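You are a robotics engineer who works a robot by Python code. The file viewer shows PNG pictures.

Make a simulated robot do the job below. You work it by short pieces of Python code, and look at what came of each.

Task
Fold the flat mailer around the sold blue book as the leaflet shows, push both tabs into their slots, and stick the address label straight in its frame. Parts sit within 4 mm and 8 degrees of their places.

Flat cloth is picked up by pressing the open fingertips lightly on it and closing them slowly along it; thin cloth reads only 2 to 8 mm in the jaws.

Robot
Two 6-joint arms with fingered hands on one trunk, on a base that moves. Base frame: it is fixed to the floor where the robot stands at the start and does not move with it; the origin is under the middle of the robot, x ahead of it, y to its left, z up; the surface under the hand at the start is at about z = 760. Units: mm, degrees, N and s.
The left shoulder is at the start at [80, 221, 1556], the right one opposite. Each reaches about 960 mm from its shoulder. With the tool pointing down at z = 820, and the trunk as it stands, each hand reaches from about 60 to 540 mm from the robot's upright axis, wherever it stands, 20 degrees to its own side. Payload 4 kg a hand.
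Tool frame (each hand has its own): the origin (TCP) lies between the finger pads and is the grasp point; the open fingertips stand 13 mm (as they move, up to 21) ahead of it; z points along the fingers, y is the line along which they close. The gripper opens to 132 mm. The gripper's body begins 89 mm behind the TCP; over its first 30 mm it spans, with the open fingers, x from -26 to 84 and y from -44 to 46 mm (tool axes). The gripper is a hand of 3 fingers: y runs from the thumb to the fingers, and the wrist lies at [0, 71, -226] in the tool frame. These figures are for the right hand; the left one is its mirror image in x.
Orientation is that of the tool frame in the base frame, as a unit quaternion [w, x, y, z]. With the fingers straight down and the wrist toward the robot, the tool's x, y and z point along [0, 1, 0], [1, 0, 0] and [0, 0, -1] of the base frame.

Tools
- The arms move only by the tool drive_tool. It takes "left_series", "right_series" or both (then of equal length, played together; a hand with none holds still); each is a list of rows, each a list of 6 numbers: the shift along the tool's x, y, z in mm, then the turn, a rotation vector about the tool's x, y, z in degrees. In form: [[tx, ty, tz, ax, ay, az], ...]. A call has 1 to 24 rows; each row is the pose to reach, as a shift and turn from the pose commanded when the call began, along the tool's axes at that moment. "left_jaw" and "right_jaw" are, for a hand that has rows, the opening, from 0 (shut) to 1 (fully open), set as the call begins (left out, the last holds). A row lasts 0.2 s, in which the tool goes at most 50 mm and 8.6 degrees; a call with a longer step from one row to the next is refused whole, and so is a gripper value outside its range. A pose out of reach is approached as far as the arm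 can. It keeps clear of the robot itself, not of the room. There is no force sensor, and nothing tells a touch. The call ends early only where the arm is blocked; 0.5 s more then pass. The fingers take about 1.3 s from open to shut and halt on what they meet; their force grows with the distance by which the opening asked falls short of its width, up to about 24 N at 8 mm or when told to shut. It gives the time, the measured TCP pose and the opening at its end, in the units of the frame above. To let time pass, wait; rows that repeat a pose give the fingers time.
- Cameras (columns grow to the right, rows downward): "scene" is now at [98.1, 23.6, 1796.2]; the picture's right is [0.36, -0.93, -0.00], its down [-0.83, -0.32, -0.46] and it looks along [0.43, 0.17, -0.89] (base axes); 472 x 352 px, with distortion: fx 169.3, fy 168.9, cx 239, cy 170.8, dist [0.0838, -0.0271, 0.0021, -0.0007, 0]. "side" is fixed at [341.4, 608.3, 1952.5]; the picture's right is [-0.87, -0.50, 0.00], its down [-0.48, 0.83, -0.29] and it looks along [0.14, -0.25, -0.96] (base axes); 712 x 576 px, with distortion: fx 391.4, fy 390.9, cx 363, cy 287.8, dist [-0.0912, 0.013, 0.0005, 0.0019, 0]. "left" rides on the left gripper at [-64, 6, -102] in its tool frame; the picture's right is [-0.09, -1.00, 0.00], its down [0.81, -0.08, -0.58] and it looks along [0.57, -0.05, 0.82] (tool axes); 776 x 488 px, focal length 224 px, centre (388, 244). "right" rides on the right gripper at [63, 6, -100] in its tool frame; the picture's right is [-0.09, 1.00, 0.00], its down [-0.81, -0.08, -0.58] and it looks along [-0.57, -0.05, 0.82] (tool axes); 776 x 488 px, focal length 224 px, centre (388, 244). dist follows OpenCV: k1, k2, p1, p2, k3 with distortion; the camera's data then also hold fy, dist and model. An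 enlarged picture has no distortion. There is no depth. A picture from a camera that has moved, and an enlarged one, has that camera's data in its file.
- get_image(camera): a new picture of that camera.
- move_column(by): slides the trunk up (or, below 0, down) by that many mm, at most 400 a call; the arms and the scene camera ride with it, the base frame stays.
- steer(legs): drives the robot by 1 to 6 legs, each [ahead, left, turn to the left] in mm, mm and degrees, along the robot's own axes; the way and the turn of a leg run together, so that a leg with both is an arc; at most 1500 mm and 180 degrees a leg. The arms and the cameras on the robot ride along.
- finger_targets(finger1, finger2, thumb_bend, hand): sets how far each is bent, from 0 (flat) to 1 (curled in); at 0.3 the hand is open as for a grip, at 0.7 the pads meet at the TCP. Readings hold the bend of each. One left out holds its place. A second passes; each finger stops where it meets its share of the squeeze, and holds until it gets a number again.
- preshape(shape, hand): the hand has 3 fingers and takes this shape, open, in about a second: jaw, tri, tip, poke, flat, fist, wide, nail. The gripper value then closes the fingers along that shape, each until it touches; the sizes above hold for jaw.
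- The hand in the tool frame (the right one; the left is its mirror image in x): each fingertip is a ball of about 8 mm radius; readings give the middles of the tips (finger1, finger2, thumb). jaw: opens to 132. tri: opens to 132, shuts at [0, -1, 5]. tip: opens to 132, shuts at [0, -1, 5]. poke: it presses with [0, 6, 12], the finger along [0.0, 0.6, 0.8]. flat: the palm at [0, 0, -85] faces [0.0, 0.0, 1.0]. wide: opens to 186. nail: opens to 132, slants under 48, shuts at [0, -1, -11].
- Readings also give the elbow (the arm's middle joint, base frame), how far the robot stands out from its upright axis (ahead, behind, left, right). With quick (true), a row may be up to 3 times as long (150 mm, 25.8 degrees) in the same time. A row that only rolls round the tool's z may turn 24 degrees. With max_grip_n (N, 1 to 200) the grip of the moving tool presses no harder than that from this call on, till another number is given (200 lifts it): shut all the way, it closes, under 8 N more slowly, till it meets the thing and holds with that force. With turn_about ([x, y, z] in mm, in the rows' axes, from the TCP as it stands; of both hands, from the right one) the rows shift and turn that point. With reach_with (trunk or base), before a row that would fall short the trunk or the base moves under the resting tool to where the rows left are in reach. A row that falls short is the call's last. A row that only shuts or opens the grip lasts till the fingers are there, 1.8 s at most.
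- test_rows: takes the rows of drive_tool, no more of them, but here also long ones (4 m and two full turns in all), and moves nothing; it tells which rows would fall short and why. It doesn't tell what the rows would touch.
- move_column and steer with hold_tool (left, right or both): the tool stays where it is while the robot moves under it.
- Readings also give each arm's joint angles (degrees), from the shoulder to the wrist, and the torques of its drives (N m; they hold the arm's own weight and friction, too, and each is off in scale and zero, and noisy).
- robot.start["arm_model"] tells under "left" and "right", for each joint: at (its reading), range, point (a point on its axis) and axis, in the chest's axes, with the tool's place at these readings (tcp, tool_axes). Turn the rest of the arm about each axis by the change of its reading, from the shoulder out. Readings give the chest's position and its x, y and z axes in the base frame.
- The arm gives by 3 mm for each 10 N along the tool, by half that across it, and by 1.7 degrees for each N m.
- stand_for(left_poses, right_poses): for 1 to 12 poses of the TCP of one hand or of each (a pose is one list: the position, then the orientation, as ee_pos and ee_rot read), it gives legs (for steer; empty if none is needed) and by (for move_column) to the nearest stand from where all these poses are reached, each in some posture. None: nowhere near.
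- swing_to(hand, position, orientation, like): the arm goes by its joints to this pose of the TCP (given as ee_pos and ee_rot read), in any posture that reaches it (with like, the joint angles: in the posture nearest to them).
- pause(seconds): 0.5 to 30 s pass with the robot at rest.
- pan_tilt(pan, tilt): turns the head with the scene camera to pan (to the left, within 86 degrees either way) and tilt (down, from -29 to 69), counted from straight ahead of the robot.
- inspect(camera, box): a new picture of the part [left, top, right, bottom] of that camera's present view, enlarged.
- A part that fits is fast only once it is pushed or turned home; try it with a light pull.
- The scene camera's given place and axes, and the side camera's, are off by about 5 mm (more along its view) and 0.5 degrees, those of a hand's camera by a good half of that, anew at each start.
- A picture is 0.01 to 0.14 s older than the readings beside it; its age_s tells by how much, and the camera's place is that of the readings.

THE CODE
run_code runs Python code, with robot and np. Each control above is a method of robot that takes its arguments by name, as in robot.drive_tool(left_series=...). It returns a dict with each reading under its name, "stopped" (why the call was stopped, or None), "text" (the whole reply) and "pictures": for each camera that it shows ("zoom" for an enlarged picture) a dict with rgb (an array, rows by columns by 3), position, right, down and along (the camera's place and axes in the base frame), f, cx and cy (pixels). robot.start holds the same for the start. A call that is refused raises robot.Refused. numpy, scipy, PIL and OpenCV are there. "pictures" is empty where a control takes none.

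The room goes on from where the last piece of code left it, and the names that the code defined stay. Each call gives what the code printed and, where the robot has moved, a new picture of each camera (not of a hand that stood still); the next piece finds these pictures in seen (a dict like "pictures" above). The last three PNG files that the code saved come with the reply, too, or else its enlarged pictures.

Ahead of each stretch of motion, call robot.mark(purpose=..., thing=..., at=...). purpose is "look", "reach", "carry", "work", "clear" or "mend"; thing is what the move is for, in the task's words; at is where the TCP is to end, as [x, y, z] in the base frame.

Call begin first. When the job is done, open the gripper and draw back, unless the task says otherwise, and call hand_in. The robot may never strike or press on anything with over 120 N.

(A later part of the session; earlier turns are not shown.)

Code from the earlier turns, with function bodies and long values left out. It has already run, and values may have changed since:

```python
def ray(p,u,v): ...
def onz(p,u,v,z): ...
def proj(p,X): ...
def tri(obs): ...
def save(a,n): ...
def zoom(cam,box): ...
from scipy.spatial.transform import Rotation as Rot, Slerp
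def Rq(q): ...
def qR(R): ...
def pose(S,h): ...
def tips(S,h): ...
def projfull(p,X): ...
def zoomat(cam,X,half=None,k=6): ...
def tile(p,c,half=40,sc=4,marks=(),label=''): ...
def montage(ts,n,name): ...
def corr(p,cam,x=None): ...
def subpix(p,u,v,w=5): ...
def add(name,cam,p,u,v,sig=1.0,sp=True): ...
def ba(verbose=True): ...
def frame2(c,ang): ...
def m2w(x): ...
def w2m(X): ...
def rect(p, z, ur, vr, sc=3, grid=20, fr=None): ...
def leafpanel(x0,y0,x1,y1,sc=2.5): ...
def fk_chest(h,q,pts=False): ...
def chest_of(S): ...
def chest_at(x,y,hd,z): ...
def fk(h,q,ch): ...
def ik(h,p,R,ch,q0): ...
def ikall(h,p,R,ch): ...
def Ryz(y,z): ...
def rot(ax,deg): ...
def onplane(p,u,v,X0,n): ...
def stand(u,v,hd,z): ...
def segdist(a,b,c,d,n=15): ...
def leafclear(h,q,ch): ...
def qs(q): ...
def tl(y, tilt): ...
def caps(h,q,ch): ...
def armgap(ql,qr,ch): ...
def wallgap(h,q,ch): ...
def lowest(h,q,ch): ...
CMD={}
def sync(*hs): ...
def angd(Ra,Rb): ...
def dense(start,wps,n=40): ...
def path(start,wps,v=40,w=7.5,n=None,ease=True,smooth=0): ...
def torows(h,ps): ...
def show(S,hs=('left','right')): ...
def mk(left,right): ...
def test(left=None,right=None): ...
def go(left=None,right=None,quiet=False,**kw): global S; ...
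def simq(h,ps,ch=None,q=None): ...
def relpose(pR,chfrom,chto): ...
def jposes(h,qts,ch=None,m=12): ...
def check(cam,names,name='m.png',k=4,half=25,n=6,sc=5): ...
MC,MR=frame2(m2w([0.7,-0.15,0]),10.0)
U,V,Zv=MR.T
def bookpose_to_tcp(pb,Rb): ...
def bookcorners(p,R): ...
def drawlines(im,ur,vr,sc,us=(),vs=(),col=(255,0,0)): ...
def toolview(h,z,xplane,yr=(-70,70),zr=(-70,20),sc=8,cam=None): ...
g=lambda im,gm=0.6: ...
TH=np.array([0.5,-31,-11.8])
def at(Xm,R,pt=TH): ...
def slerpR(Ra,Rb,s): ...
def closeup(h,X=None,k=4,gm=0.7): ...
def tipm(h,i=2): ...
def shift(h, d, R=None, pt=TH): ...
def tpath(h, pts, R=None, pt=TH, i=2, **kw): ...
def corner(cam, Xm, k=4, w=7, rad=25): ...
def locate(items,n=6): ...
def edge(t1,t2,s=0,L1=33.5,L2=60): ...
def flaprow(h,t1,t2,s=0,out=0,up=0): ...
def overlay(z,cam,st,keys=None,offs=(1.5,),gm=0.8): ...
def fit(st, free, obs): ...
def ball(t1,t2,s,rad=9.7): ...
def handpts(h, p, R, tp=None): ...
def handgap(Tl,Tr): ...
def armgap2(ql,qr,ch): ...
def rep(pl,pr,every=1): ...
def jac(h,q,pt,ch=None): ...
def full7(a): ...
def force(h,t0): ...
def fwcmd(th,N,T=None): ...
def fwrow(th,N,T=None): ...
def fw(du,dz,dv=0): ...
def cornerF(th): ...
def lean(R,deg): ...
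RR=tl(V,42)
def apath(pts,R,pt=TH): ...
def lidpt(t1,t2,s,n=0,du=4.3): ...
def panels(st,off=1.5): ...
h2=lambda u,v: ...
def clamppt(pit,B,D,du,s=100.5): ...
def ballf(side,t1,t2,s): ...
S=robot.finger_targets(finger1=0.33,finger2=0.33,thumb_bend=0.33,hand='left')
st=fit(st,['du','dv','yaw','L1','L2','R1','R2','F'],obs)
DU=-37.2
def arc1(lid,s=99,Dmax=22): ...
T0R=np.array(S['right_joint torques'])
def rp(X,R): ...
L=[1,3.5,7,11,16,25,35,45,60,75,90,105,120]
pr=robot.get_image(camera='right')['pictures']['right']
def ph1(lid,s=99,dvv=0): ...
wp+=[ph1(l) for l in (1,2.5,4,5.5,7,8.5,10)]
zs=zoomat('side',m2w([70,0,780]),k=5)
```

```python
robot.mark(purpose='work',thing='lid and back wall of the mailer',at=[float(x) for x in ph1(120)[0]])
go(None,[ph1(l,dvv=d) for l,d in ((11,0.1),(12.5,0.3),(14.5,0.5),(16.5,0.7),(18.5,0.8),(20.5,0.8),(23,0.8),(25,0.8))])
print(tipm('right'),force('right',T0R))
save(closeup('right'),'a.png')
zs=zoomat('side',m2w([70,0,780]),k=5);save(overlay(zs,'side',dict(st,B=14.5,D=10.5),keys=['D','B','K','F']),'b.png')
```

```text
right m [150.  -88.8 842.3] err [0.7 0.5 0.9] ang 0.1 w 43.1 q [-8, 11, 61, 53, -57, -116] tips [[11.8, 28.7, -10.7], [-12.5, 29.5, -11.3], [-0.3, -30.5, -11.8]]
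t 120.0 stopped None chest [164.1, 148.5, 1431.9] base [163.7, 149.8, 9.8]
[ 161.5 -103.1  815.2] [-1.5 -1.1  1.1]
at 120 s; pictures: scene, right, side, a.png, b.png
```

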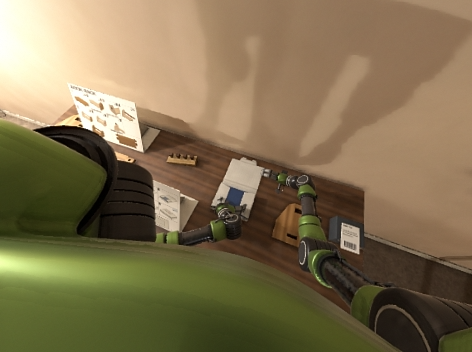

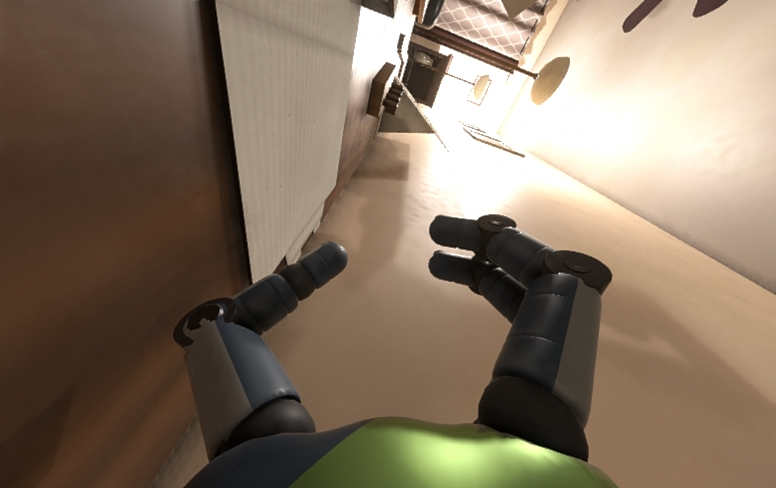

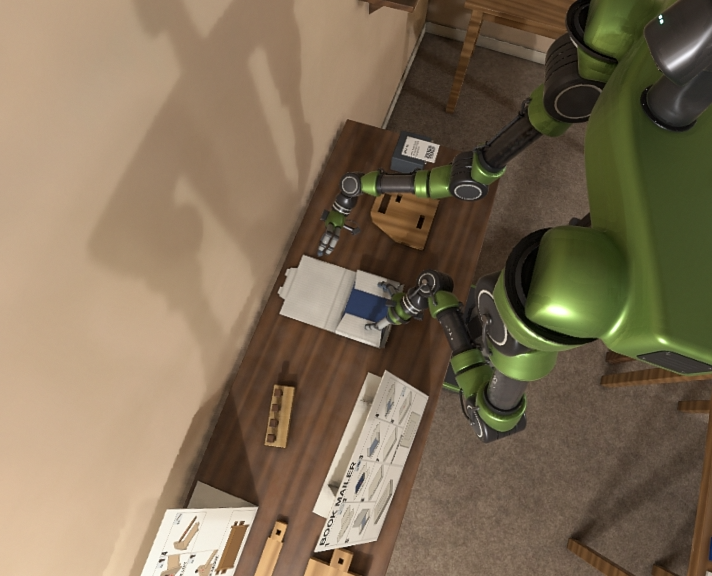

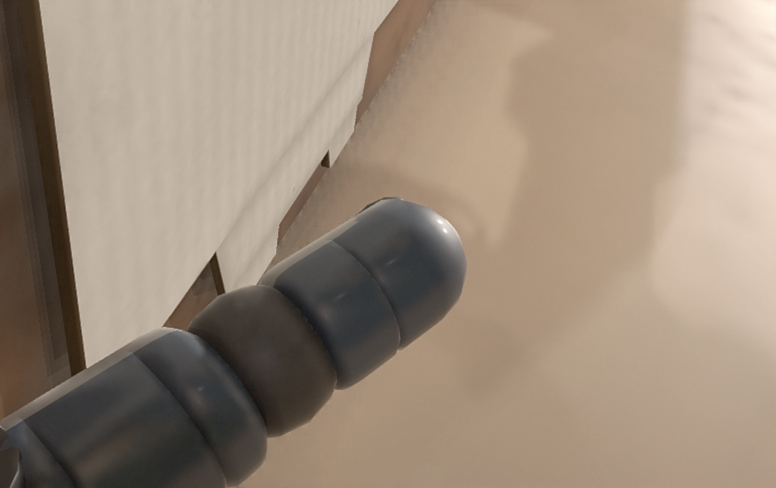

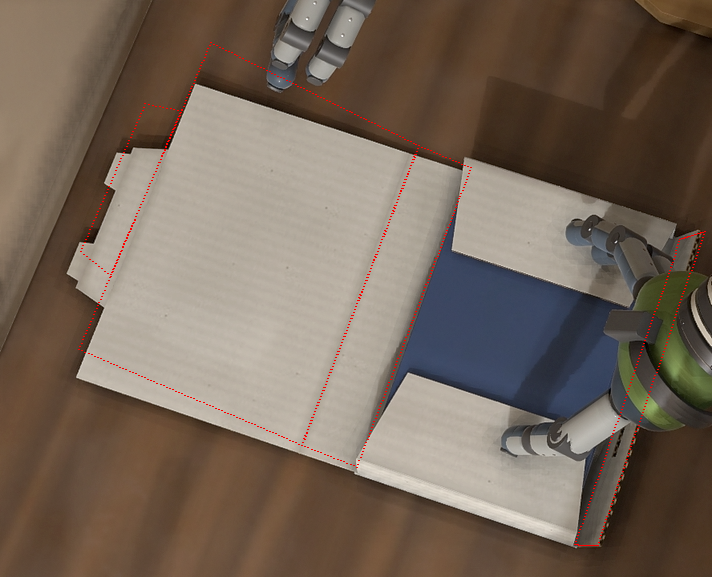

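```python
zs=zoomat('side',m2w([110,0,770]),k=6)
z1=zoomat('right',m2w([200,-95,765]),k=4);z2=zoomat('right',m2w([70,-100,765]),k=4)
save(g(zs['rgb'],.8),'a.png');save(np.vstack([g(z1['rgb'],.6),g(z2['rgb'],.6)]),'b.png')
```

```text
at 120 s; pictures: a.png, b.png
```

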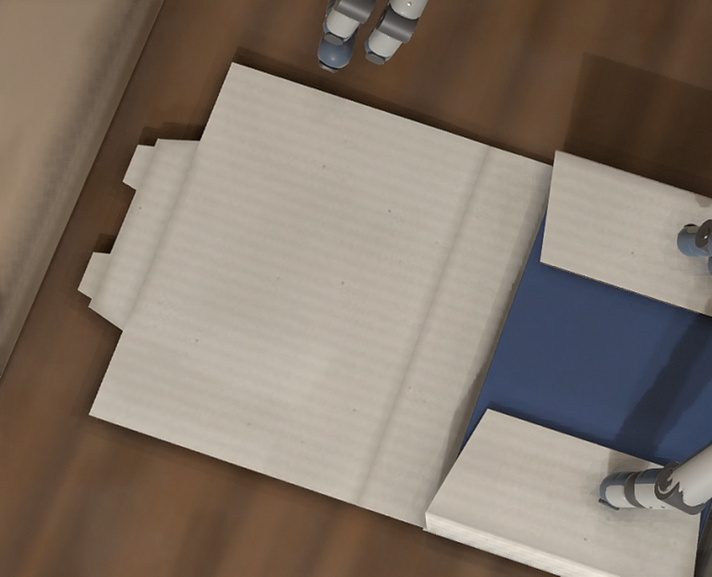

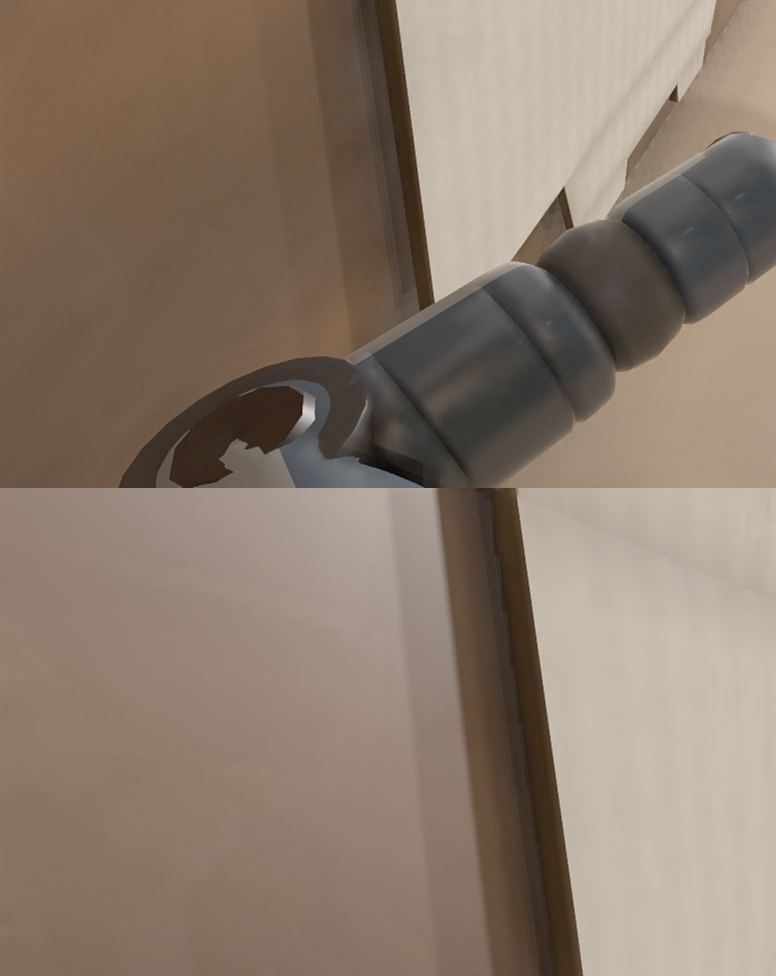

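```python
obs=[(zs,'side','D',1,1.5,233,63),(zs,'side','D',2,1.5,90,413),(zs,'side','B',3,1.5,423,527),(zs,'side','K',0,1.5,200,141),(zs,'side','K',3,1.5,122,331),(zs,'side','K',1,1.5,157,140),(zs,'side','K',2,1.5,89,305),
(zs,'side','R2',3,-1.5,556,151),(zs,'side','R2',2,-1.5,541,263),(zs,'side','L2',2,-1.5,487,409),(zs,'side','L2',3,-1.5,426,512),
(z1,'right','K',0,1.5,567,185),(z1,'right','TL',0,1.5,676,85),(z2,'right','D',0,1.5,517,5)]
st=fit(st,['du','dv','yaw','B','D','L1','L2','R1','R2'],obs)
save(np.vstack([overlay(z1,'right',st,offs=(1.5,-1.5),keys=['B','D','K','TL','TR'],gm=.6),overlay(z2,'right',st,offs=(1.5,-1.5),keys=['B','D','K'],gm=.6)]),'b.png')
print(np.round(panels(st,-1.5)['D'],1))
print(S['text'])
```

```text
{'du': -36.0, 'dv': 4.3, 'yaw': 0.9, 'B': -2.3, 'D': 3.4, 'L1': 95.6, 'L2': 83.2, 'R1': 95.2, 'R2': 87.3} res mm [-0.6 -0.4 -0.8  0.8  0.4  0.3 -0.  -0.2  0.4 -0.3  0.5 -1.  -0.4  1.1 -0.2 -0.1 -0.   0.   0.4 -0.1 -0.3  0.1 -0.8  0.6  0.3 -0.2  0.3 -0.7]
[[ 75.  -97.9 758.5]
 [224.2 -95.5 761.4]
 [220.9 112.5 761.4]
 [ 71.6 110.1 758.5]]
time_s: 120.0
left_ee_pos: [448.1, 345.3, 814.2]
left_ee_rot: [-0.005, 0.948, 0.081, 0.306]
left_grip_width: 115.1
left_shape: fingers
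left_bend: [0.34, 0.33, 0.33]
left_fingertips: [[-11.9, 66.2, 5.9], [11.8, 68.5, 5.1], [-0.2, -63.7, 7.0]]
left_joint angles: [-53.0, -31.2, 0.0, 112.1, -47.3, -96.4, -22.5]
left_joint torques: [-0.08, -6.24, -0.31, -2.22, 3.36, 0.87, -1.43]
left_elbow: [88.9, 493.4, 1091.2]
right_ee_pos: [672.6, 291.4, 842.3]
right_ee_rot: [0.08, -0.195, 0.709, 0.673]
right_grip_width: 43.1
right_shape: nail
right_bend: [0.61, 0.61, 0.48]
right_fingertips: [[11.8, 28.7, -10.7], [-12.5, 29.5, -11.3], [-0.3, -30.5, -11.8]]
right_joint angles: [-7.8, 10.6, 0.0, 60.9, 52.8, -57.2, -116.5]
right_joint torques: [-1.09, 10.95, -0.84, 2.65, 0.83, -0.03, 0.26]
right_elbow: [383.2, -24.1, 1071.0]
right joints allow a turn about the tool's z of: [70.0, -40.0]
trunk travel left (down, up): [-684.0, 156.0]
robot x, y, heading: [163.7, 149.8, 9.8]
stands out: [565.0, 290.0, 428.0, 302.0]
chest position: [164.1, 148.5, 1431.9]
chest axes: [[0.9857, 0.1688, 0.0002], [-0.1688, 0.9857, 0.0001], [-0.0002, -0.0001, 1.0]]
head pan, tilt: [20.9, 62.5]
at 120 s; pictures: b.png
```

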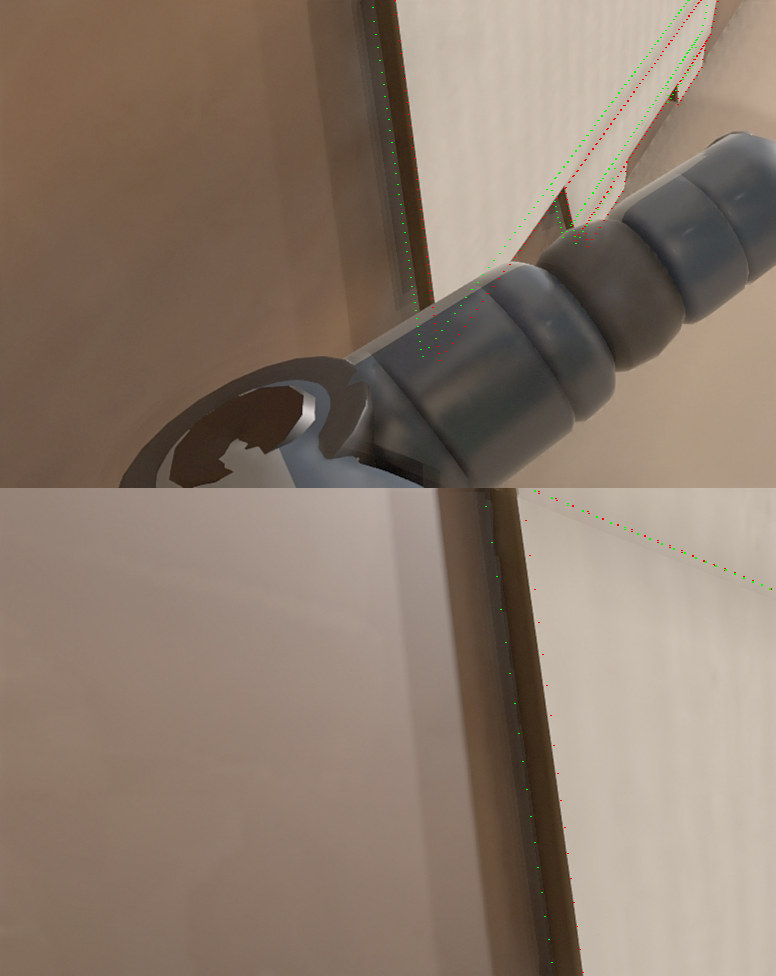

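```python
X=tips(S,'right')[2]
za=zoomat('left',X,k=6);zb=zoomat('side',X,k=12);zc2=zoomat('scene',X,k=12)
save(g(za['rgb'],.6),'a.png');save(g(zb['rgb'],.7),'b.png')
zd=zoomat('right',tips(S,'right')[1],k=6);save(g(zd['rgb'],.55),'c.png')
print(proj(corr(za,'left'),X),proj(corr(zb,'side'),X),proj(corr(zd,'right'),tips(S,'right')[1]))
```

```text
[383.3 263.7] [365.3 284. ] [375.2 284.1]
at 120 s; pictures: a.png, b.png, c.png
```

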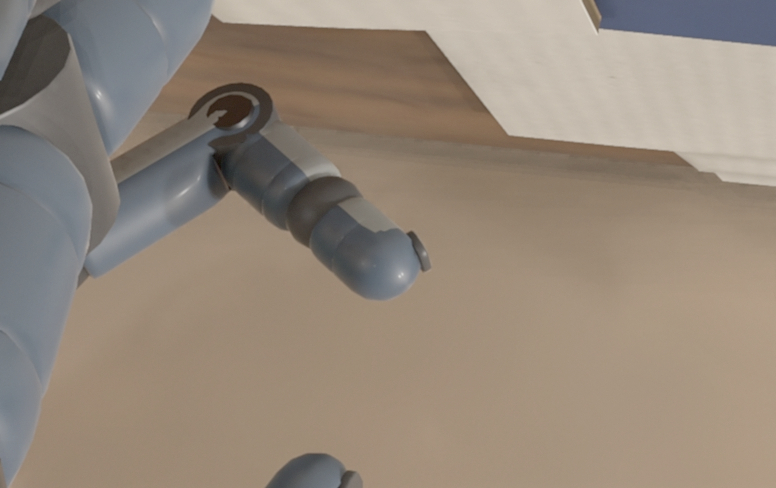

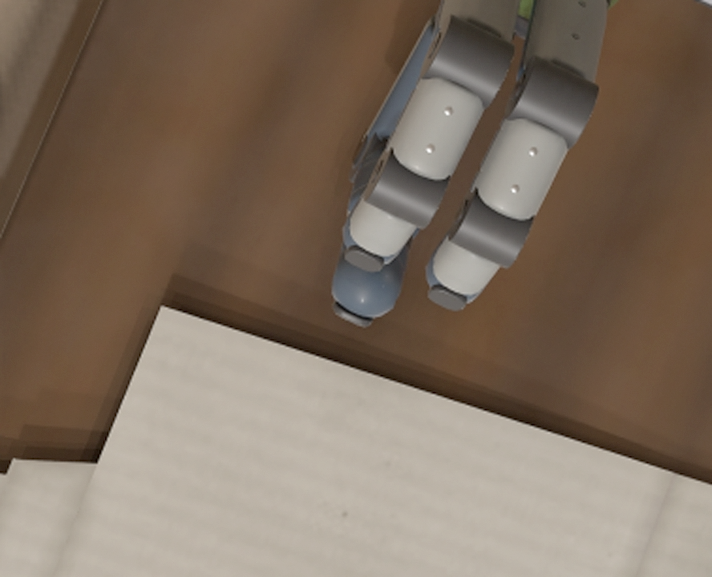

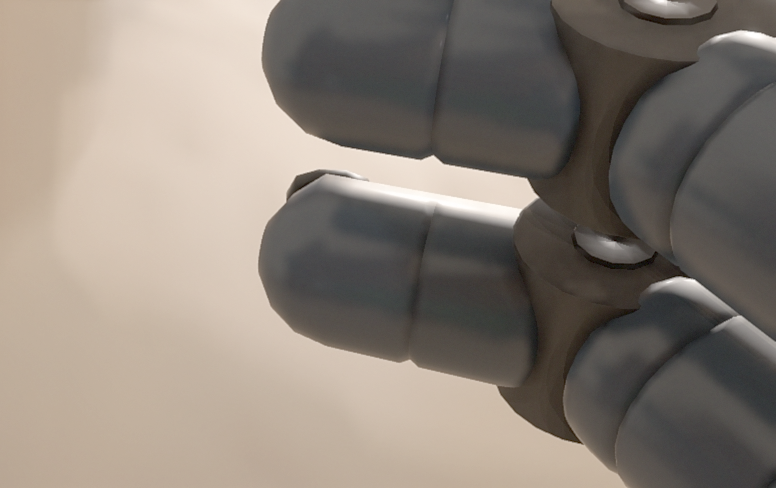

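```python
THJ=np.array([0,-75,4.])
def RT(t,ln): return rot(U,t)@lean(tl(V,0),ln)
print(np.round(MR.T@RT(42,0),2),np.round(MR.T@tl(V,42),2))
for ln in (15,25):
    print('lean',ln)
    wp=[at([205,-112,775],RT(15,ln),THJ)]+[at([205,-102,769+(t-15)*0.15],RT(t,ln),THJ) for t in (15,30,45,60,75,90,100)]
    rep(None,wp)
```

```text
[[-1.  -0.  -0. ]
 [-0.   0.7  0.7]
 [ 0.   0.7 -0.7]] [[-1.  -0.   0. ]
 [-0.   0.7  0.7]
 [ 0.   0.7 -0.7]]
lean 15
0 [-53, -31, 112, -47, -96, -22] 0 [-37, 32, 46, -28, -85, -42] 0 arms 117 hands 153 leaf 137 wall 332 63
1 [-53, -31, 112, -47, -96, -22] 0 [-38, 34, 41, -28, -83, -40] 0 arms 117 hands 150 leaf 137 wall 332 63
2 [-53, -31, 112, -47, -96, -22] 0 [-32, 24, 60, -15, -81, -48] 0 arms 127 hands 158 leaf 137 wall 332 63
3 [-53, -31, 112, -47, -96, -22] 0 [-25, 18, 69, -1, -75, -55] 0 arms 150 hands 168 leaf 137 wall 332 63
4 [-53, -31, 112, -47, -96, -22] 0 [-18, 15, 70, 15, -69, -64] 0 arms 174 hands 180 leaf 137 wall 332 63
5 [-53, -31, 112, -47, -96, -22] 0 [-11, 14, 65, 34, -64, -77] 0 arms 196 hands 191 leaf 137 wall 332 63
6 [-53, -31, 112, -47, -96, -22] 0 [-5, 16, 52, 55, -62, -95] 0 arms 214 hands 203 leaf 137 wall 332 63
7 [-53, -31, 112, -47, -96, -22] 0 [-2, 22, 35, 70, -62, -110] 0 arms 231 hands 210 leaf 137 wall 332 63
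lean 25
0 [-53, -31, 112, -47, -96, -22] 0 [-40, 27, 53, -33, -83, -33] 0 arms 91 hands 134 leaf 137 wall 332 64
1 [-53, -31, 112, -47, -96, -22] 0 [-41, 28, 48, -33, -81, -31] 0 arms 89 hands 131 leaf 137 wall 332 64
2 [-53, -31, 112, -47, -96, -22] 0 [-35, 19, 66, -21, -77, -37] 0 arms 107 hands 139 leaf 137 wall 332 64
3 [-53, -31, 112, -47, -96, -22] 0 [-28, 13, 74, -7, -70, -44] 0 arms 134 hands 148 leaf 137 wall 332 64
4 [-53, -31, 112, -47, -96, -22] 0 [-21, 9, 76, 10, -62, -53] 0 arms 161 hands 158 leaf 137 wall 332 64
5 [-53, -31, 112, -47, -96, -22] 0 [-14, 8, 72, 30, -56, -66] 0 arms 184 hands 170 leaf 137 wall 332 64
6 [-53, -31, 112, -47, -96, -22] 0 [-8, 10, 62, 53, -54, -84] 0 arms 201 hands 181 leaf 137 wall 332 64
7 [-53, -31, 112, -47, -96, -22] 0 [-5, 13, 50, 69, -55, -98] 0 arms 211 hands 188 leaf 137 wall 332 64
at 120 s; pictures: none, as the robot has not moved
```

```python
def ptpath(h,pt,Xs,Rs,n,ease=True):
    # smooth path of a tool point through Xs (mailer frame) with orientations Rs, n rows
    p,R0=CMD[h];Xs=[w2m(p+R0@pt)]+[np.asarray(x,float) for x in Xs];Rs=[R0]+list(Rs)
    c=np.r_[0,np.cumsum([max(np.linalg.norm(b-a)/40,angd(ra,rb)/7.5,1e-6) for a,b,ra,rb in zip(Xs,Xs[1:],Rs,Rs[1:])])]
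    wt=np.ones(n)
    if ease and n>2: wt[0]=wt[-1]=0.5
    out=[]
    for s in np.cumsum(wt)/wt.sum()*c[-1]:
        i=max(1,min(np.searchsorted(c,s),len(c)-1));f=np.clip((s-c[i-1])/(c[i]-c[i-1]),0,1)
        R=Rs[i-1]@Rot.from_rotvec(Rot.from_matrix(Rs[i-1].T@Rs[i]).as_rotvec()*f).as_matrix()
        out.append(at(Xs[i-1]+(Xs[i]-Xs[i-1])*f,R,pt))
    return out
LN=20
Rm=CMD['right'][1]@Rot.from_rotvec(Rot.from_matrix(CMD['right'][1].T@RT(15,LN)).as_rotvec()*0.3).as_matrix()
wp=ptpath('right',THJ,[[188,-108,790],[205,-112,773]],[Rm,RT(15,LN)],11)
print([np.round(w2m(p+R@THJ)).tolist() for p,R in wp])
robot.mark(purpose='mend',thing='lid of the mailer',at=[float(x) for x in wp[-1][0]])
go(None,wp,right_jaw=1.0)
T0R=np.array(S['right_joint torques'])
print([np.round(tipm('right',i),1) for i in range(3)])
X=tips(S,'right')[2]
za=zoomat('left',X,k=6);save(g(za['rgb'],.6),'a.png');print(proj(corr(za,'left'),X))
save(closeup('right'),'b.png')
```

```text
[[179.0, -94.0, 775.0], [183.0, -100.0, 781.0], [186.0, -105.0, 787.0], [189.0, -108.0, 789.0], [192.0, -109.0, 786.0], [194.0, -109.0, 784.0], [196.0, -110.0, 782.0], [199.0, -111.0, 779.0], [201.0, -111.0, 777.0], [204.0, -112.0, 774.0], [205.0, -112.0, 773.0]]
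right m [204.7 -40.6 798.7] err [ 1.1 -0.1  2.7] ang 0.1 w 130.3 q [-39, 28, 52, -30, -85, -38] tips [[11.8, 73.8, 4.6], [-12.3, 73.8, 4.6], [0.4, -75.9, 3.5]]
t 122.7 stopped None chest [163.4, 149.0, 1432.2] base [163.7, 149.7, 9.8]
[array([195.1,  32.8, 809.9]), array([217.8,  30.7, 817.8]), array([ 205.7, -113. ,  775.6])]
[384.7 260.1]
at 123 s; pictures: scene, right, side, a.png, b.png
```

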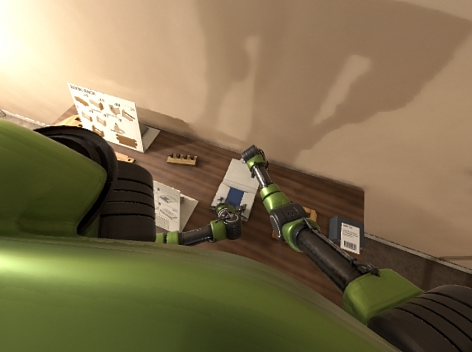

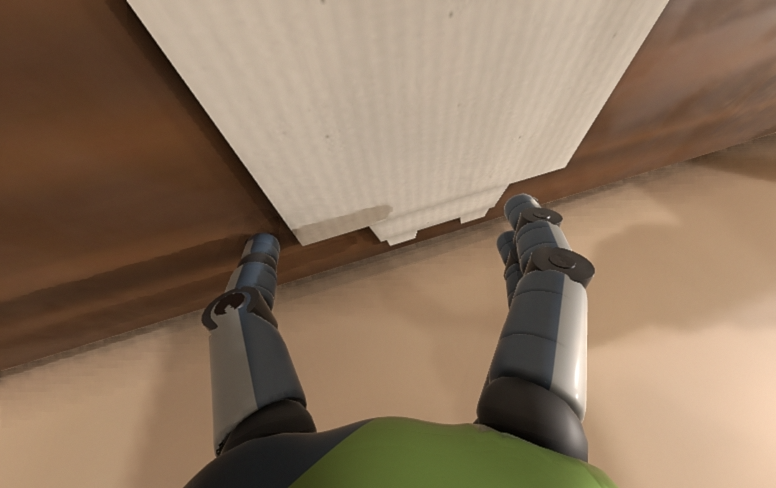

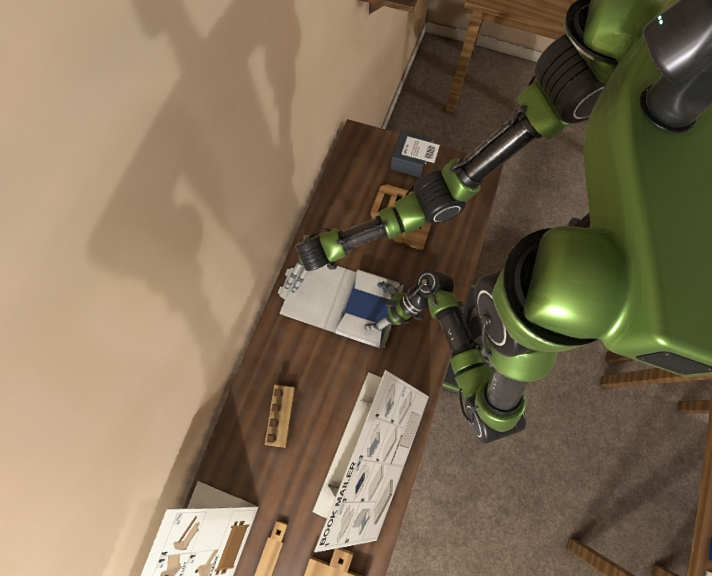

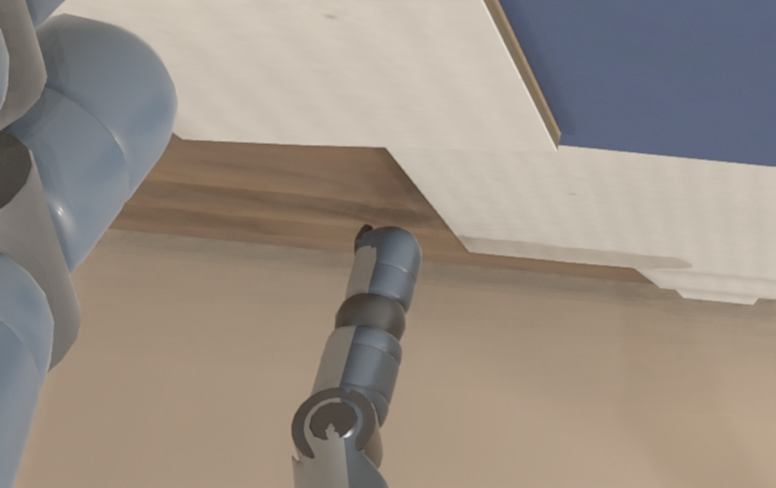

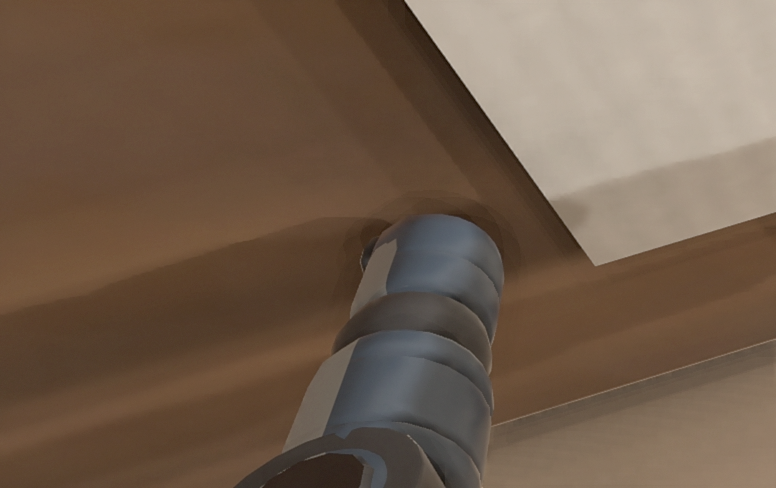

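```python
zb=zoomat('right',X,k=4)
Y=tri([(corr(za,'left'),468.5,252.5),(corr(zb,'right'),595.5,266.5)]) if True else None
print(Y)
save(g(zb['rgb'],.7),'b.png')
print(proj(corr(zb,'right'),X))
```

```text
(array([747.2, 297.7, 766.7]), [array([-1.5, -0. ]), array([ 2.4, -0.6])])
[438.5 274.6]
at 123 s; pictures: b.png
```

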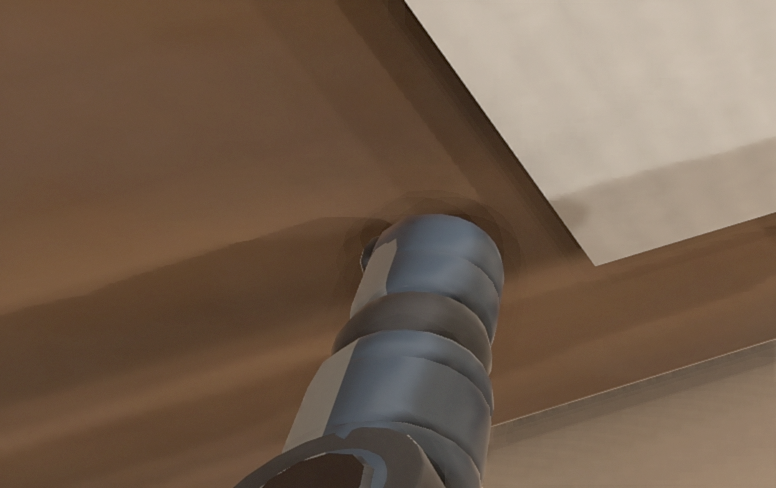

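```python
print(w2m(Y[0]))
Z=tri([(corr(za,'left'),388.5,259.5),(corr(zb,'right'),438.5,274.5)]);print(w2m(Z[0]),Z[1])
```

```text
[224.6 -95.6 766.7]
[ 205.7 -112.5  775.5] [array([-1.9,  0.3]), array([ 3.5, -1.4])]
at 123 s; pictures: none, as the robot has not moved
```

```python
robot.mark(purpose='work',thing='lid of the mailer',at=[float(x) for x in at([205,-100,777],RT(52,LN),THJ)[0]])
seq=[([205,-110,769],15),([205,-106,767],15),([205,-102,767],15),([205,-99,767],15),([205,-99,768.5],19),([205,-99,770.5],25),([205,-99.3,772.5],31),([205,-99.6,774],37),([205,-99.8,775.5],43),([205,-100,776.5],49),([205,-100,777],52)]
go(None,[at(x,RT(t,LN),THJ) for x,t in seq])
print([np.round(tipm('right',i),1) for i in range(3)],force('right',T0R))
X=tips(S,'right')[2]
za=zoomat('left',X,k=6);save(g(za['rgb'],.6),'a.png');print(proj(corr(za,'left'),X))
zb=zoomat('right',X,k=4);save(g(zb['rgb'],.7),'b.png')
```

```text
right m [203.3 -57.9 840.1] err [-0.3 -1.1  1.7] ang 0.3 w 131.0 q [-24, 13, 75, 3, -70, -53] tips [[11.8, 73.8, 4.6], [-12.3, 73.8, 4.6], [0.4, -75.9, 3.5]]
t 125.4 stopped None chest [164.3, 148.8, 1432.5] base [163.7, 149.7, 9.8]
[array([193.7,  -5.8, 893.1]), array([216.3, -12.4, 898.3]), array([ 204.3, -101.9,  778.2])] [-0.8  0.1  0.4]
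[385.5 260.6]
at 125 s; pictures: scene, right, side, a.png, b.png
```

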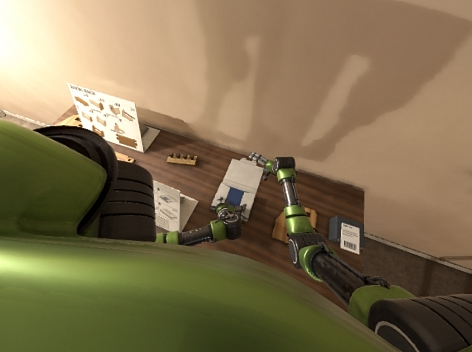

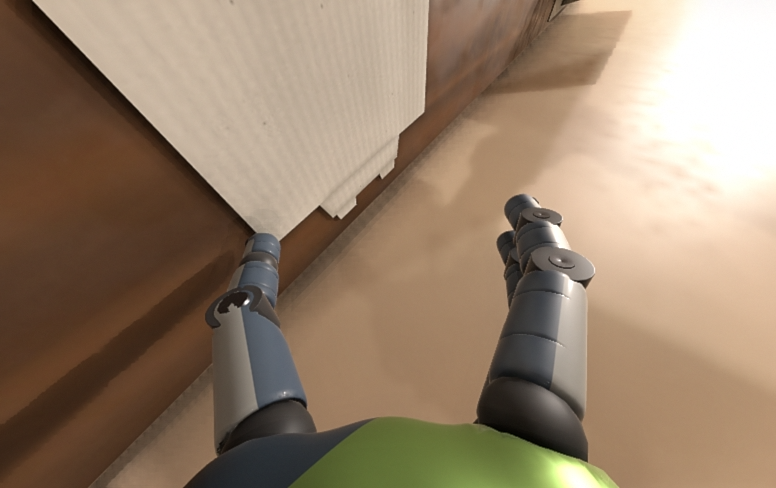

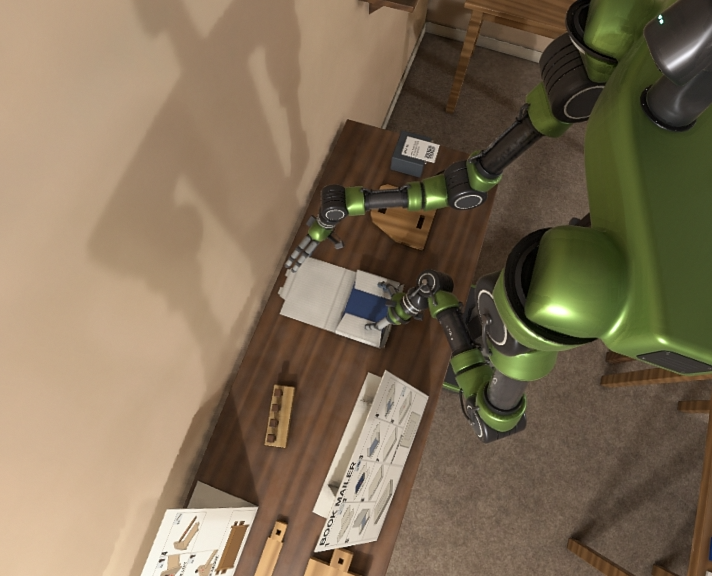

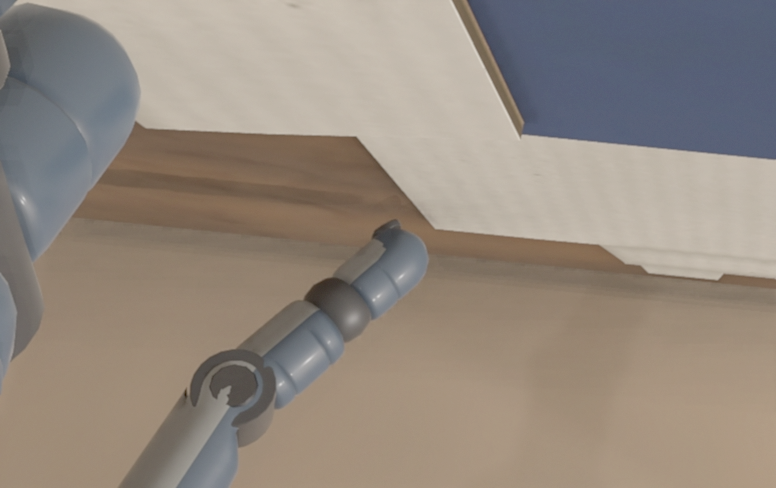

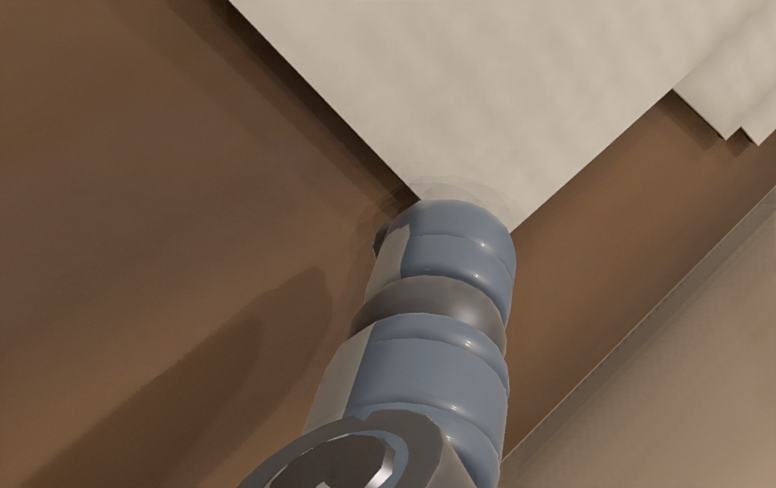

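```python
zaL=corr(za,'left')
print(w2m(onz(zaL,437.5,229.5,766.7)), w2m(onplane(zaL,437.5,229.5,m2w([224.6,0,0]),U)))
print('ball',w2m(onplane(zaL,397.5,258.5,m2w([204.3,0,0]),U)))
zs=zoomat('side',m2w([110,0,770]),k=6)
save(overlay(zs,'side',st,keys=['D','B','K','R2','L2']),'a.png')
zf=zoom('left',[0,0,776,488]);save(overlay(zf,'left',st,keys=['D','B','K','R2','L2','F'],offs=(-1.5,)),'b.png')
```

```text
[209.2 -90.5 766.7] [224.6 -94.2 763.1]
ball [204.3 -98.7 777.2]
at 125 s; pictures: a.png, b.png
```

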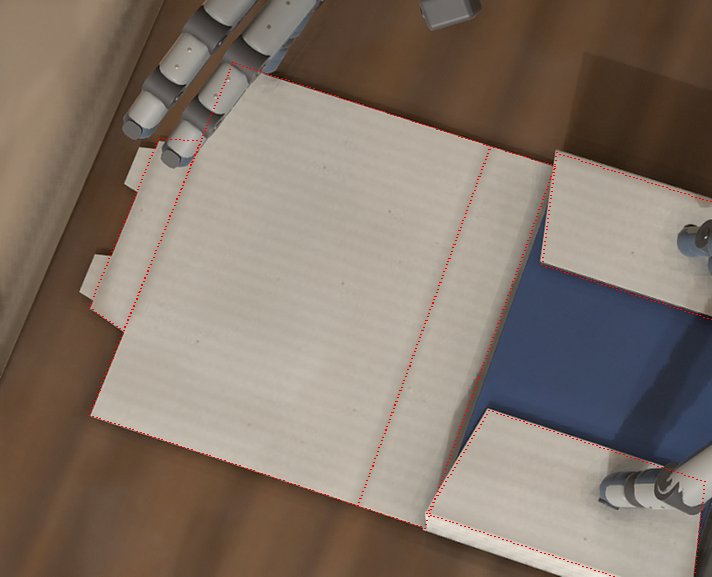

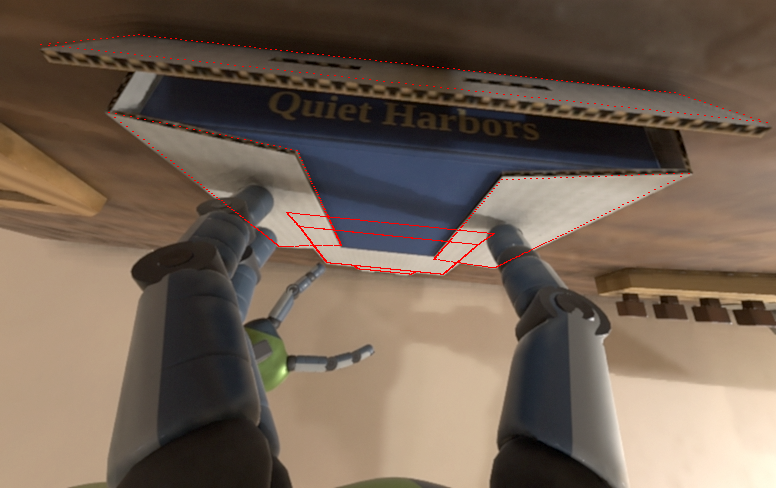

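```python
RP=rot(U,-25)@lean(tl(-V,0),25)
Z0=np.zeros(3)
Rm=CMD['left'][1]
wl=ptpath('left',Z0,[[-60,3,822],[-52,-15,852],[-38,-72,866]],[Rm,slerpR(Rm,RP,0.4) if 0 else Rm@Rot.from_rotvec(Rot.from_matrix(Rm.T@RP).as_rotvec()*0.35).as_matrix(),RP],8)
RU=RT(82,10)
wr=ptpath('right',THJ,[[190,-116,784],[144,-116,772]],[RT(60,18),RU],8)
rep(wl+[at([-30,-90,826],RP,Z0),at([-30,-82,858],RP,Z0)],wr)
# the fold with a fixed hand orientation
def fold(lid,s):
    B,D=arc1(lid,Dmax=19);u,z=lidpt(B,D,s,10,-36.0);return [u,-80,z]
for R_ in (RT(90,0),RT(85,5),RT(75,0)):
    print('--');rep(None,[at(fold(l,s),R_,THJ) for l,s in ((8,70),(45,68),(75,65),(105,70),(135,90),(160,105),(180,110))])
```

```text
0 [-51, -31, 112, -47, -95, -25] 0 [-22, 12, 75, 6, -69, -55] 0 arms 157 hands 162 leaf 138 wall 329 68
1 [-49, -31, 116, -46, -95, -28] 0 [-19, 10, 78, 12, -69, -60] 0 arms 167 hands 158 leaf 142 wall 327 76
2 [-46, -31, 119, -42, -94, -32] 0 [-16, 9, 78, 18, -69, -65] 0 arms 179 hands 149 leaf 146 wall 323 85
3 [-44, -31, 121, -39, -93, -35] 0 [-14, 8, 77, 24, -68, -70] 0 arms 188 hands 140 leaf 148 wall 319 94
4 [-42, -30, 122, -35, -92, -36] 0 [-12, 7, 76, 29, -68, -75] 0 arms 195 hands 131 leaf 148 wall 315 103
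5 [-40, -29, 123, -31, -92, -38] 0 [-9, 7, 73, 35, -68, -80] 0 arms 202 hands 123 leaf 148 wall 311 111
6 [-38, -27, 123, -27, -92, -39] 0 [-7, 7, 71, 41, -68, -86] 0 arms 210 hands 116 leaf 146 wall 307 120
7 [-38, -27, 123, -25, -91, -40] 0 [-6, 7, 69, 44, -68, -89] 0 arms 213 hands 114 leaf 145 wall 305 124
8 [-40, -24, 114, -25, -87, -36] 0 [-6, 7, 69, 44, -68, -89] 0 arms 188 hands 89 leaf 134 wall 297 124
9 [-38, -25, 120, -25, -91, -39] 0 [-6, 7, 69, 44, -68, -89] 0 arms 202 hands 99 leaf 140 wall 297 124
--
0 [-53, -31, 112, -47, -96, -23] 0 [-7, 18, 46, 54, -69, -106] 0 arms 210 hands 175 leaf 137 wall 332 107
1 [-53, -31, 112, -47, -96, -23] 0 [-7, 10, 68, 51, -77, -94] 0 arms 203 hands 170 leaf 137 wall 332 126
2 [-53, -31, 112, -47, -96, -23] 0 [-8, 2, 84, 50, -81, -88] 0 arms 199 hands 150 leaf 137 wall 332 168
3 [-53, -31, 112, -47, -96, -23] 0 [-9, -7, 96, 50, -83, -85] 0 arms 156 hands 111 leaf 137 wall 332 221
4 [-53, -31, 112, -47, -96, -23] 0 [-11, -14, 103, 50, -81, -84] 0 arms 120 hands 74 leaf 137 wall 332 271
5 [-53, -31, 112, -47, -96, -23] 0 [-13, -19, 103, 50, -76, -87] 0 arms 108 hands 38 leaf 137 wall 332 310
6 [-53, -31, 112, -47, -96, -23] 0 [-13, -20, 97, 52, -72, -92] 0 arms 122 hands 23 leaf 137 wall 332 325
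--
0 [-53, -31, 112, -47, -96, -23] 0 [-9, 13, 58, 48, -67, -94] 0 arms 198 hands 160 leaf 137 wall 332 118
1 [-53, -31, 112, -47, -96, -23] 0 [-10, 6, 77, 45, -74, -85] 0 arms 195 hands 156 leaf 137 wall 332 138
2 [-53, -31, 112, -47, -96, -23] 0 [-11, -1, 91, 44, -79, -79] 0 arms 187 hands 145 leaf 137 wall 332 179
3 [-53, -31, 112, -47, -96, -23] 0 [-12, -10, 102, 43, -79, -76] 0 arms 140 hands 109 leaf 137 wall 332 232
4 [-53, -31, 112, -47, -96, -23] 0 [-15, -17, 108, 43, -77, -75] 0 arms 103 hands 72 leaf 137 wall 332 283
5 [-53, -31, 112, -47, -96, -23] 0 [-17, -22, 108, 44, -71, -77] 0 arms 90 hands 35 leaf 137 wall 332 321
6 [-53, -31, 112, -47, -96, -23] 0 [-18, -23, 102, 45, -66, -81] 0 arms 104 hands 19 leaf 137 wall 332 336
--
0 [-53, -31, 112, -47, -96, -23] 0 [-13, 15, 62, 36, -72, -88] 0 arms 190 hands 162 leaf 137 wall 332 107
1 [-53, -31, 112, -47, -96, -23] 0 [-13, 9, 79, 35, -81, -80] 0 arms 187 hands 162 leaf 137 wall 332 126
2 [-53, -31, 112, -47, -96, -23] 0 [-15, 2, 93, 34, -86, -75] 0 arms 182 hands 147 leaf 137 wall 332 168
3 [-53, -31, 112, -47, -96, -23] 0 [-17, -6, 104, 33, -88, -72] 0 arms 138 hands 109 leaf 137 wall 332 221
4 [-53, -31, 112, -47, -96, -23] 0 [-20, -13, 111, 33, -86, -70] 0 arms 98 hands 70 leaf 137 wall 332 271
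5 [-53, -31, 112, -47, -96, -23] 0 [-22, -18, 111, 33, -80, -70] 0 arms 80 hands 32 leaf 137 wall 332 310
6 [-53, -31, 112, -47, -96, -23] 0 [-24, -20, 106, 33, -74, -72] 0 arms 90 hands 11 leaf 137 wall 332 325
at 125 s; pictures: none, as the robot has not moved
```

```python
Rm=CMD['left'][1]
def mixR(A,B,f): return A@Rot.from_rotvec(Rot.from_matrix(A.T@B).as_rotvec()*f).as_matrix()
wl=ptpath('left',Z0,[[-59,3,824],[-52,-18,860],[-38,-70,868]],[Rm,mixR(Rm,RP,0.45),RP],8)
robot.mark(purpose='mend',thing='right side flap of the mailer',at=[float(x) for x in wl[-1][0]])
go(wl,wr,left_jaw=52/186)
T0R=np.array(S['right_joint torques']);T0L=np.array(S['left_joint torques'])
print(S['left_shape'],[np.round(tipm('left',i),1) for i in range(3)],tipm('right'))
zs=zoomat('side',m2w([-10,0,790]),k=6);save(g(zs['rgb'],.8),'a.png')
pl=robot.get_image(camera='left')['pictures']['left'];save(g(pl['rgb'],.7),'b.png')
```

```text
left m [-39.9 -69.9 868.6] err [-1.9  0.1  0.6] ang 0.1 w 52.1 q [-38, -28, 124, -26, -92, -40] tips [[-12.8, 34.4, 4.8], [12.5, 33.1, 4.5], [0.8, -35.8, 4.3]]
right m [ 142.4 -109.1  848.5] err [-0.9  0.4  1.7] ang 0.2 w 131.0 q [-6, 6, 71, 44, -69, -88] tips [[11.8, 73.8, 4.6], [-12.3, 73.8, 4.6], [0.4, -75.9, 3.5]]
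t 128.3 stopped None chest [165.9, 149.0, 1430.4] base [163.7, 149.7, 9.8]
wide [array([ -49.4, -105.2,  874.2]), array([-26.6, -99.4, 883.6]), array([-37.3, -38.9, 850.3])] [ 142.9 -115.9  772.8]
at 128 s; pictures: scene, right, left, side, a.png, b.png
```

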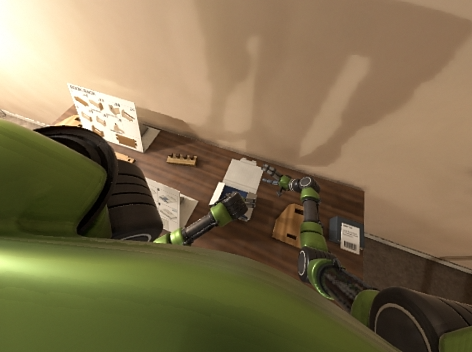

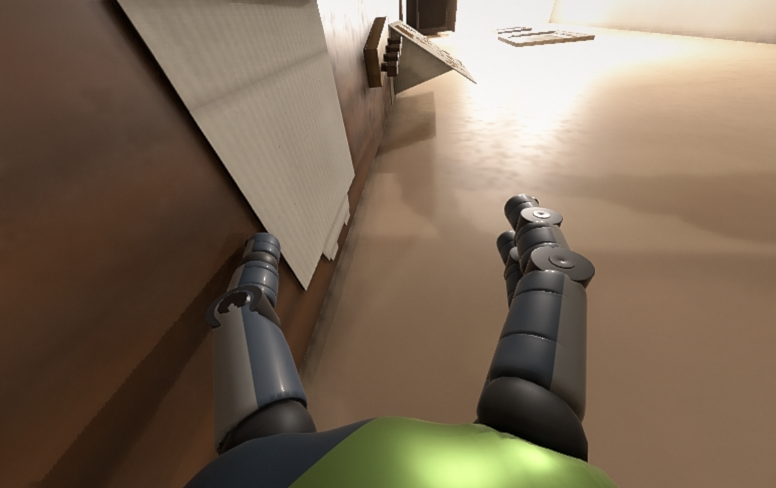

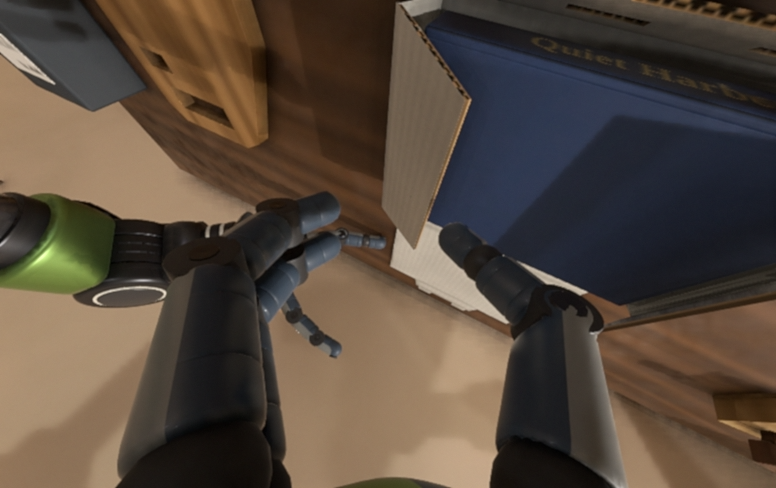

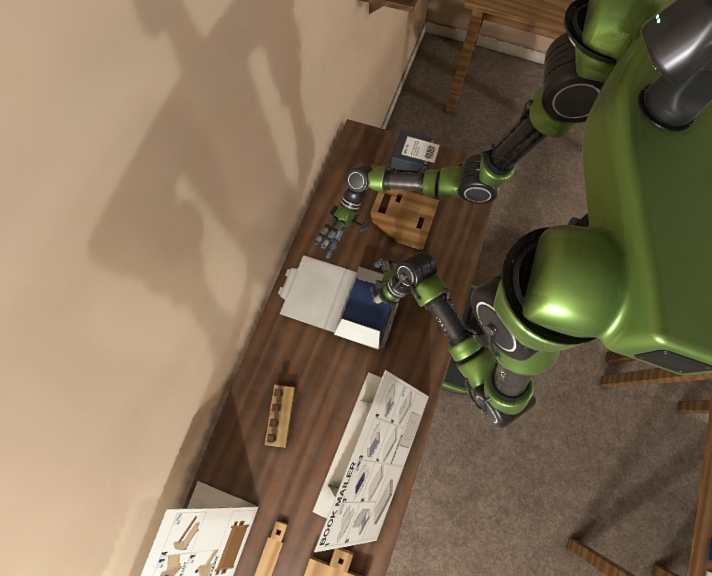

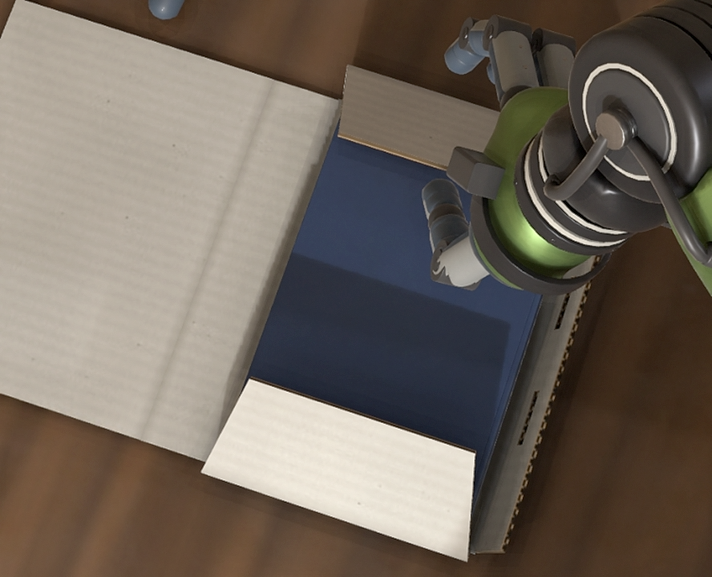

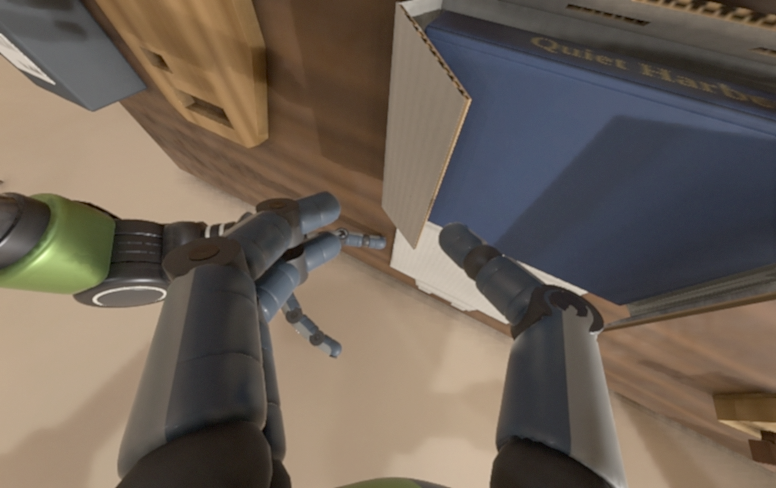

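```python
obs=[(zs,'side','R2',3,-1.5,347,65),(zs,'side','R2',2,-1.5,340,135),(zs,'side','L2',2,-1.5,250,380),(zs,'side','L2',3,-1.5,201,472),(zs,'side','L2',0,-1.5,467,561),(zs,'side','L2',1,-1.5,475,453),(zs,'side','F',2,-1.5,505,553),
(pl,'left','R2',0,-1.5,396,3),(pl,'left','R2',1,-1.5,466,98),(pl,'left','R2',2,-1.5,413,248),(pl,'left','R2',3,-1.5,382,206),(pl,'left','D',1,1.5,391,265)]
st.update(L1=68,L2=62,R1=68,R2=75,B=0,D=0)
st=fit(st,['du','dv','yaw','L1','L2','R1','R2','F'],obs)
pn=panels(st,0);print(np.round(pn['R2'],1),np.round(pn['L2'],1))
```

```text
{'du': -36.3, 'dv': 5.3, 'yaw': 1.0, 'L1': 76.7, 'L2': 61.7, 'R1': 73.5, 'R2': 70.5, 'F': 68.4} res mm [ 0.6 -0.2 -0.2 -0.5  0.3 -0.2  0.4  0.1  0.8  0.2  0.4  0.4 -0.4  0.9 -0.1 -0.4  0.1  0.6  0.7  0.6 -0.9  0.5 -2.   2.7]
[[-104.3 -109.9  793.4]
 [ -92.8  -61.1  828.7]
 [  22.5  -59.1  828.7]
 [  35.7 -107.4  793.4]] [[-108.3  116.3  793.9]
 [ -95.2   71.7  833.8]
 [  20.2   73.7  833.8]
 [  31.7  118.7  793.9]]
at 128 s; pictures: none, as the robot has not moved
```

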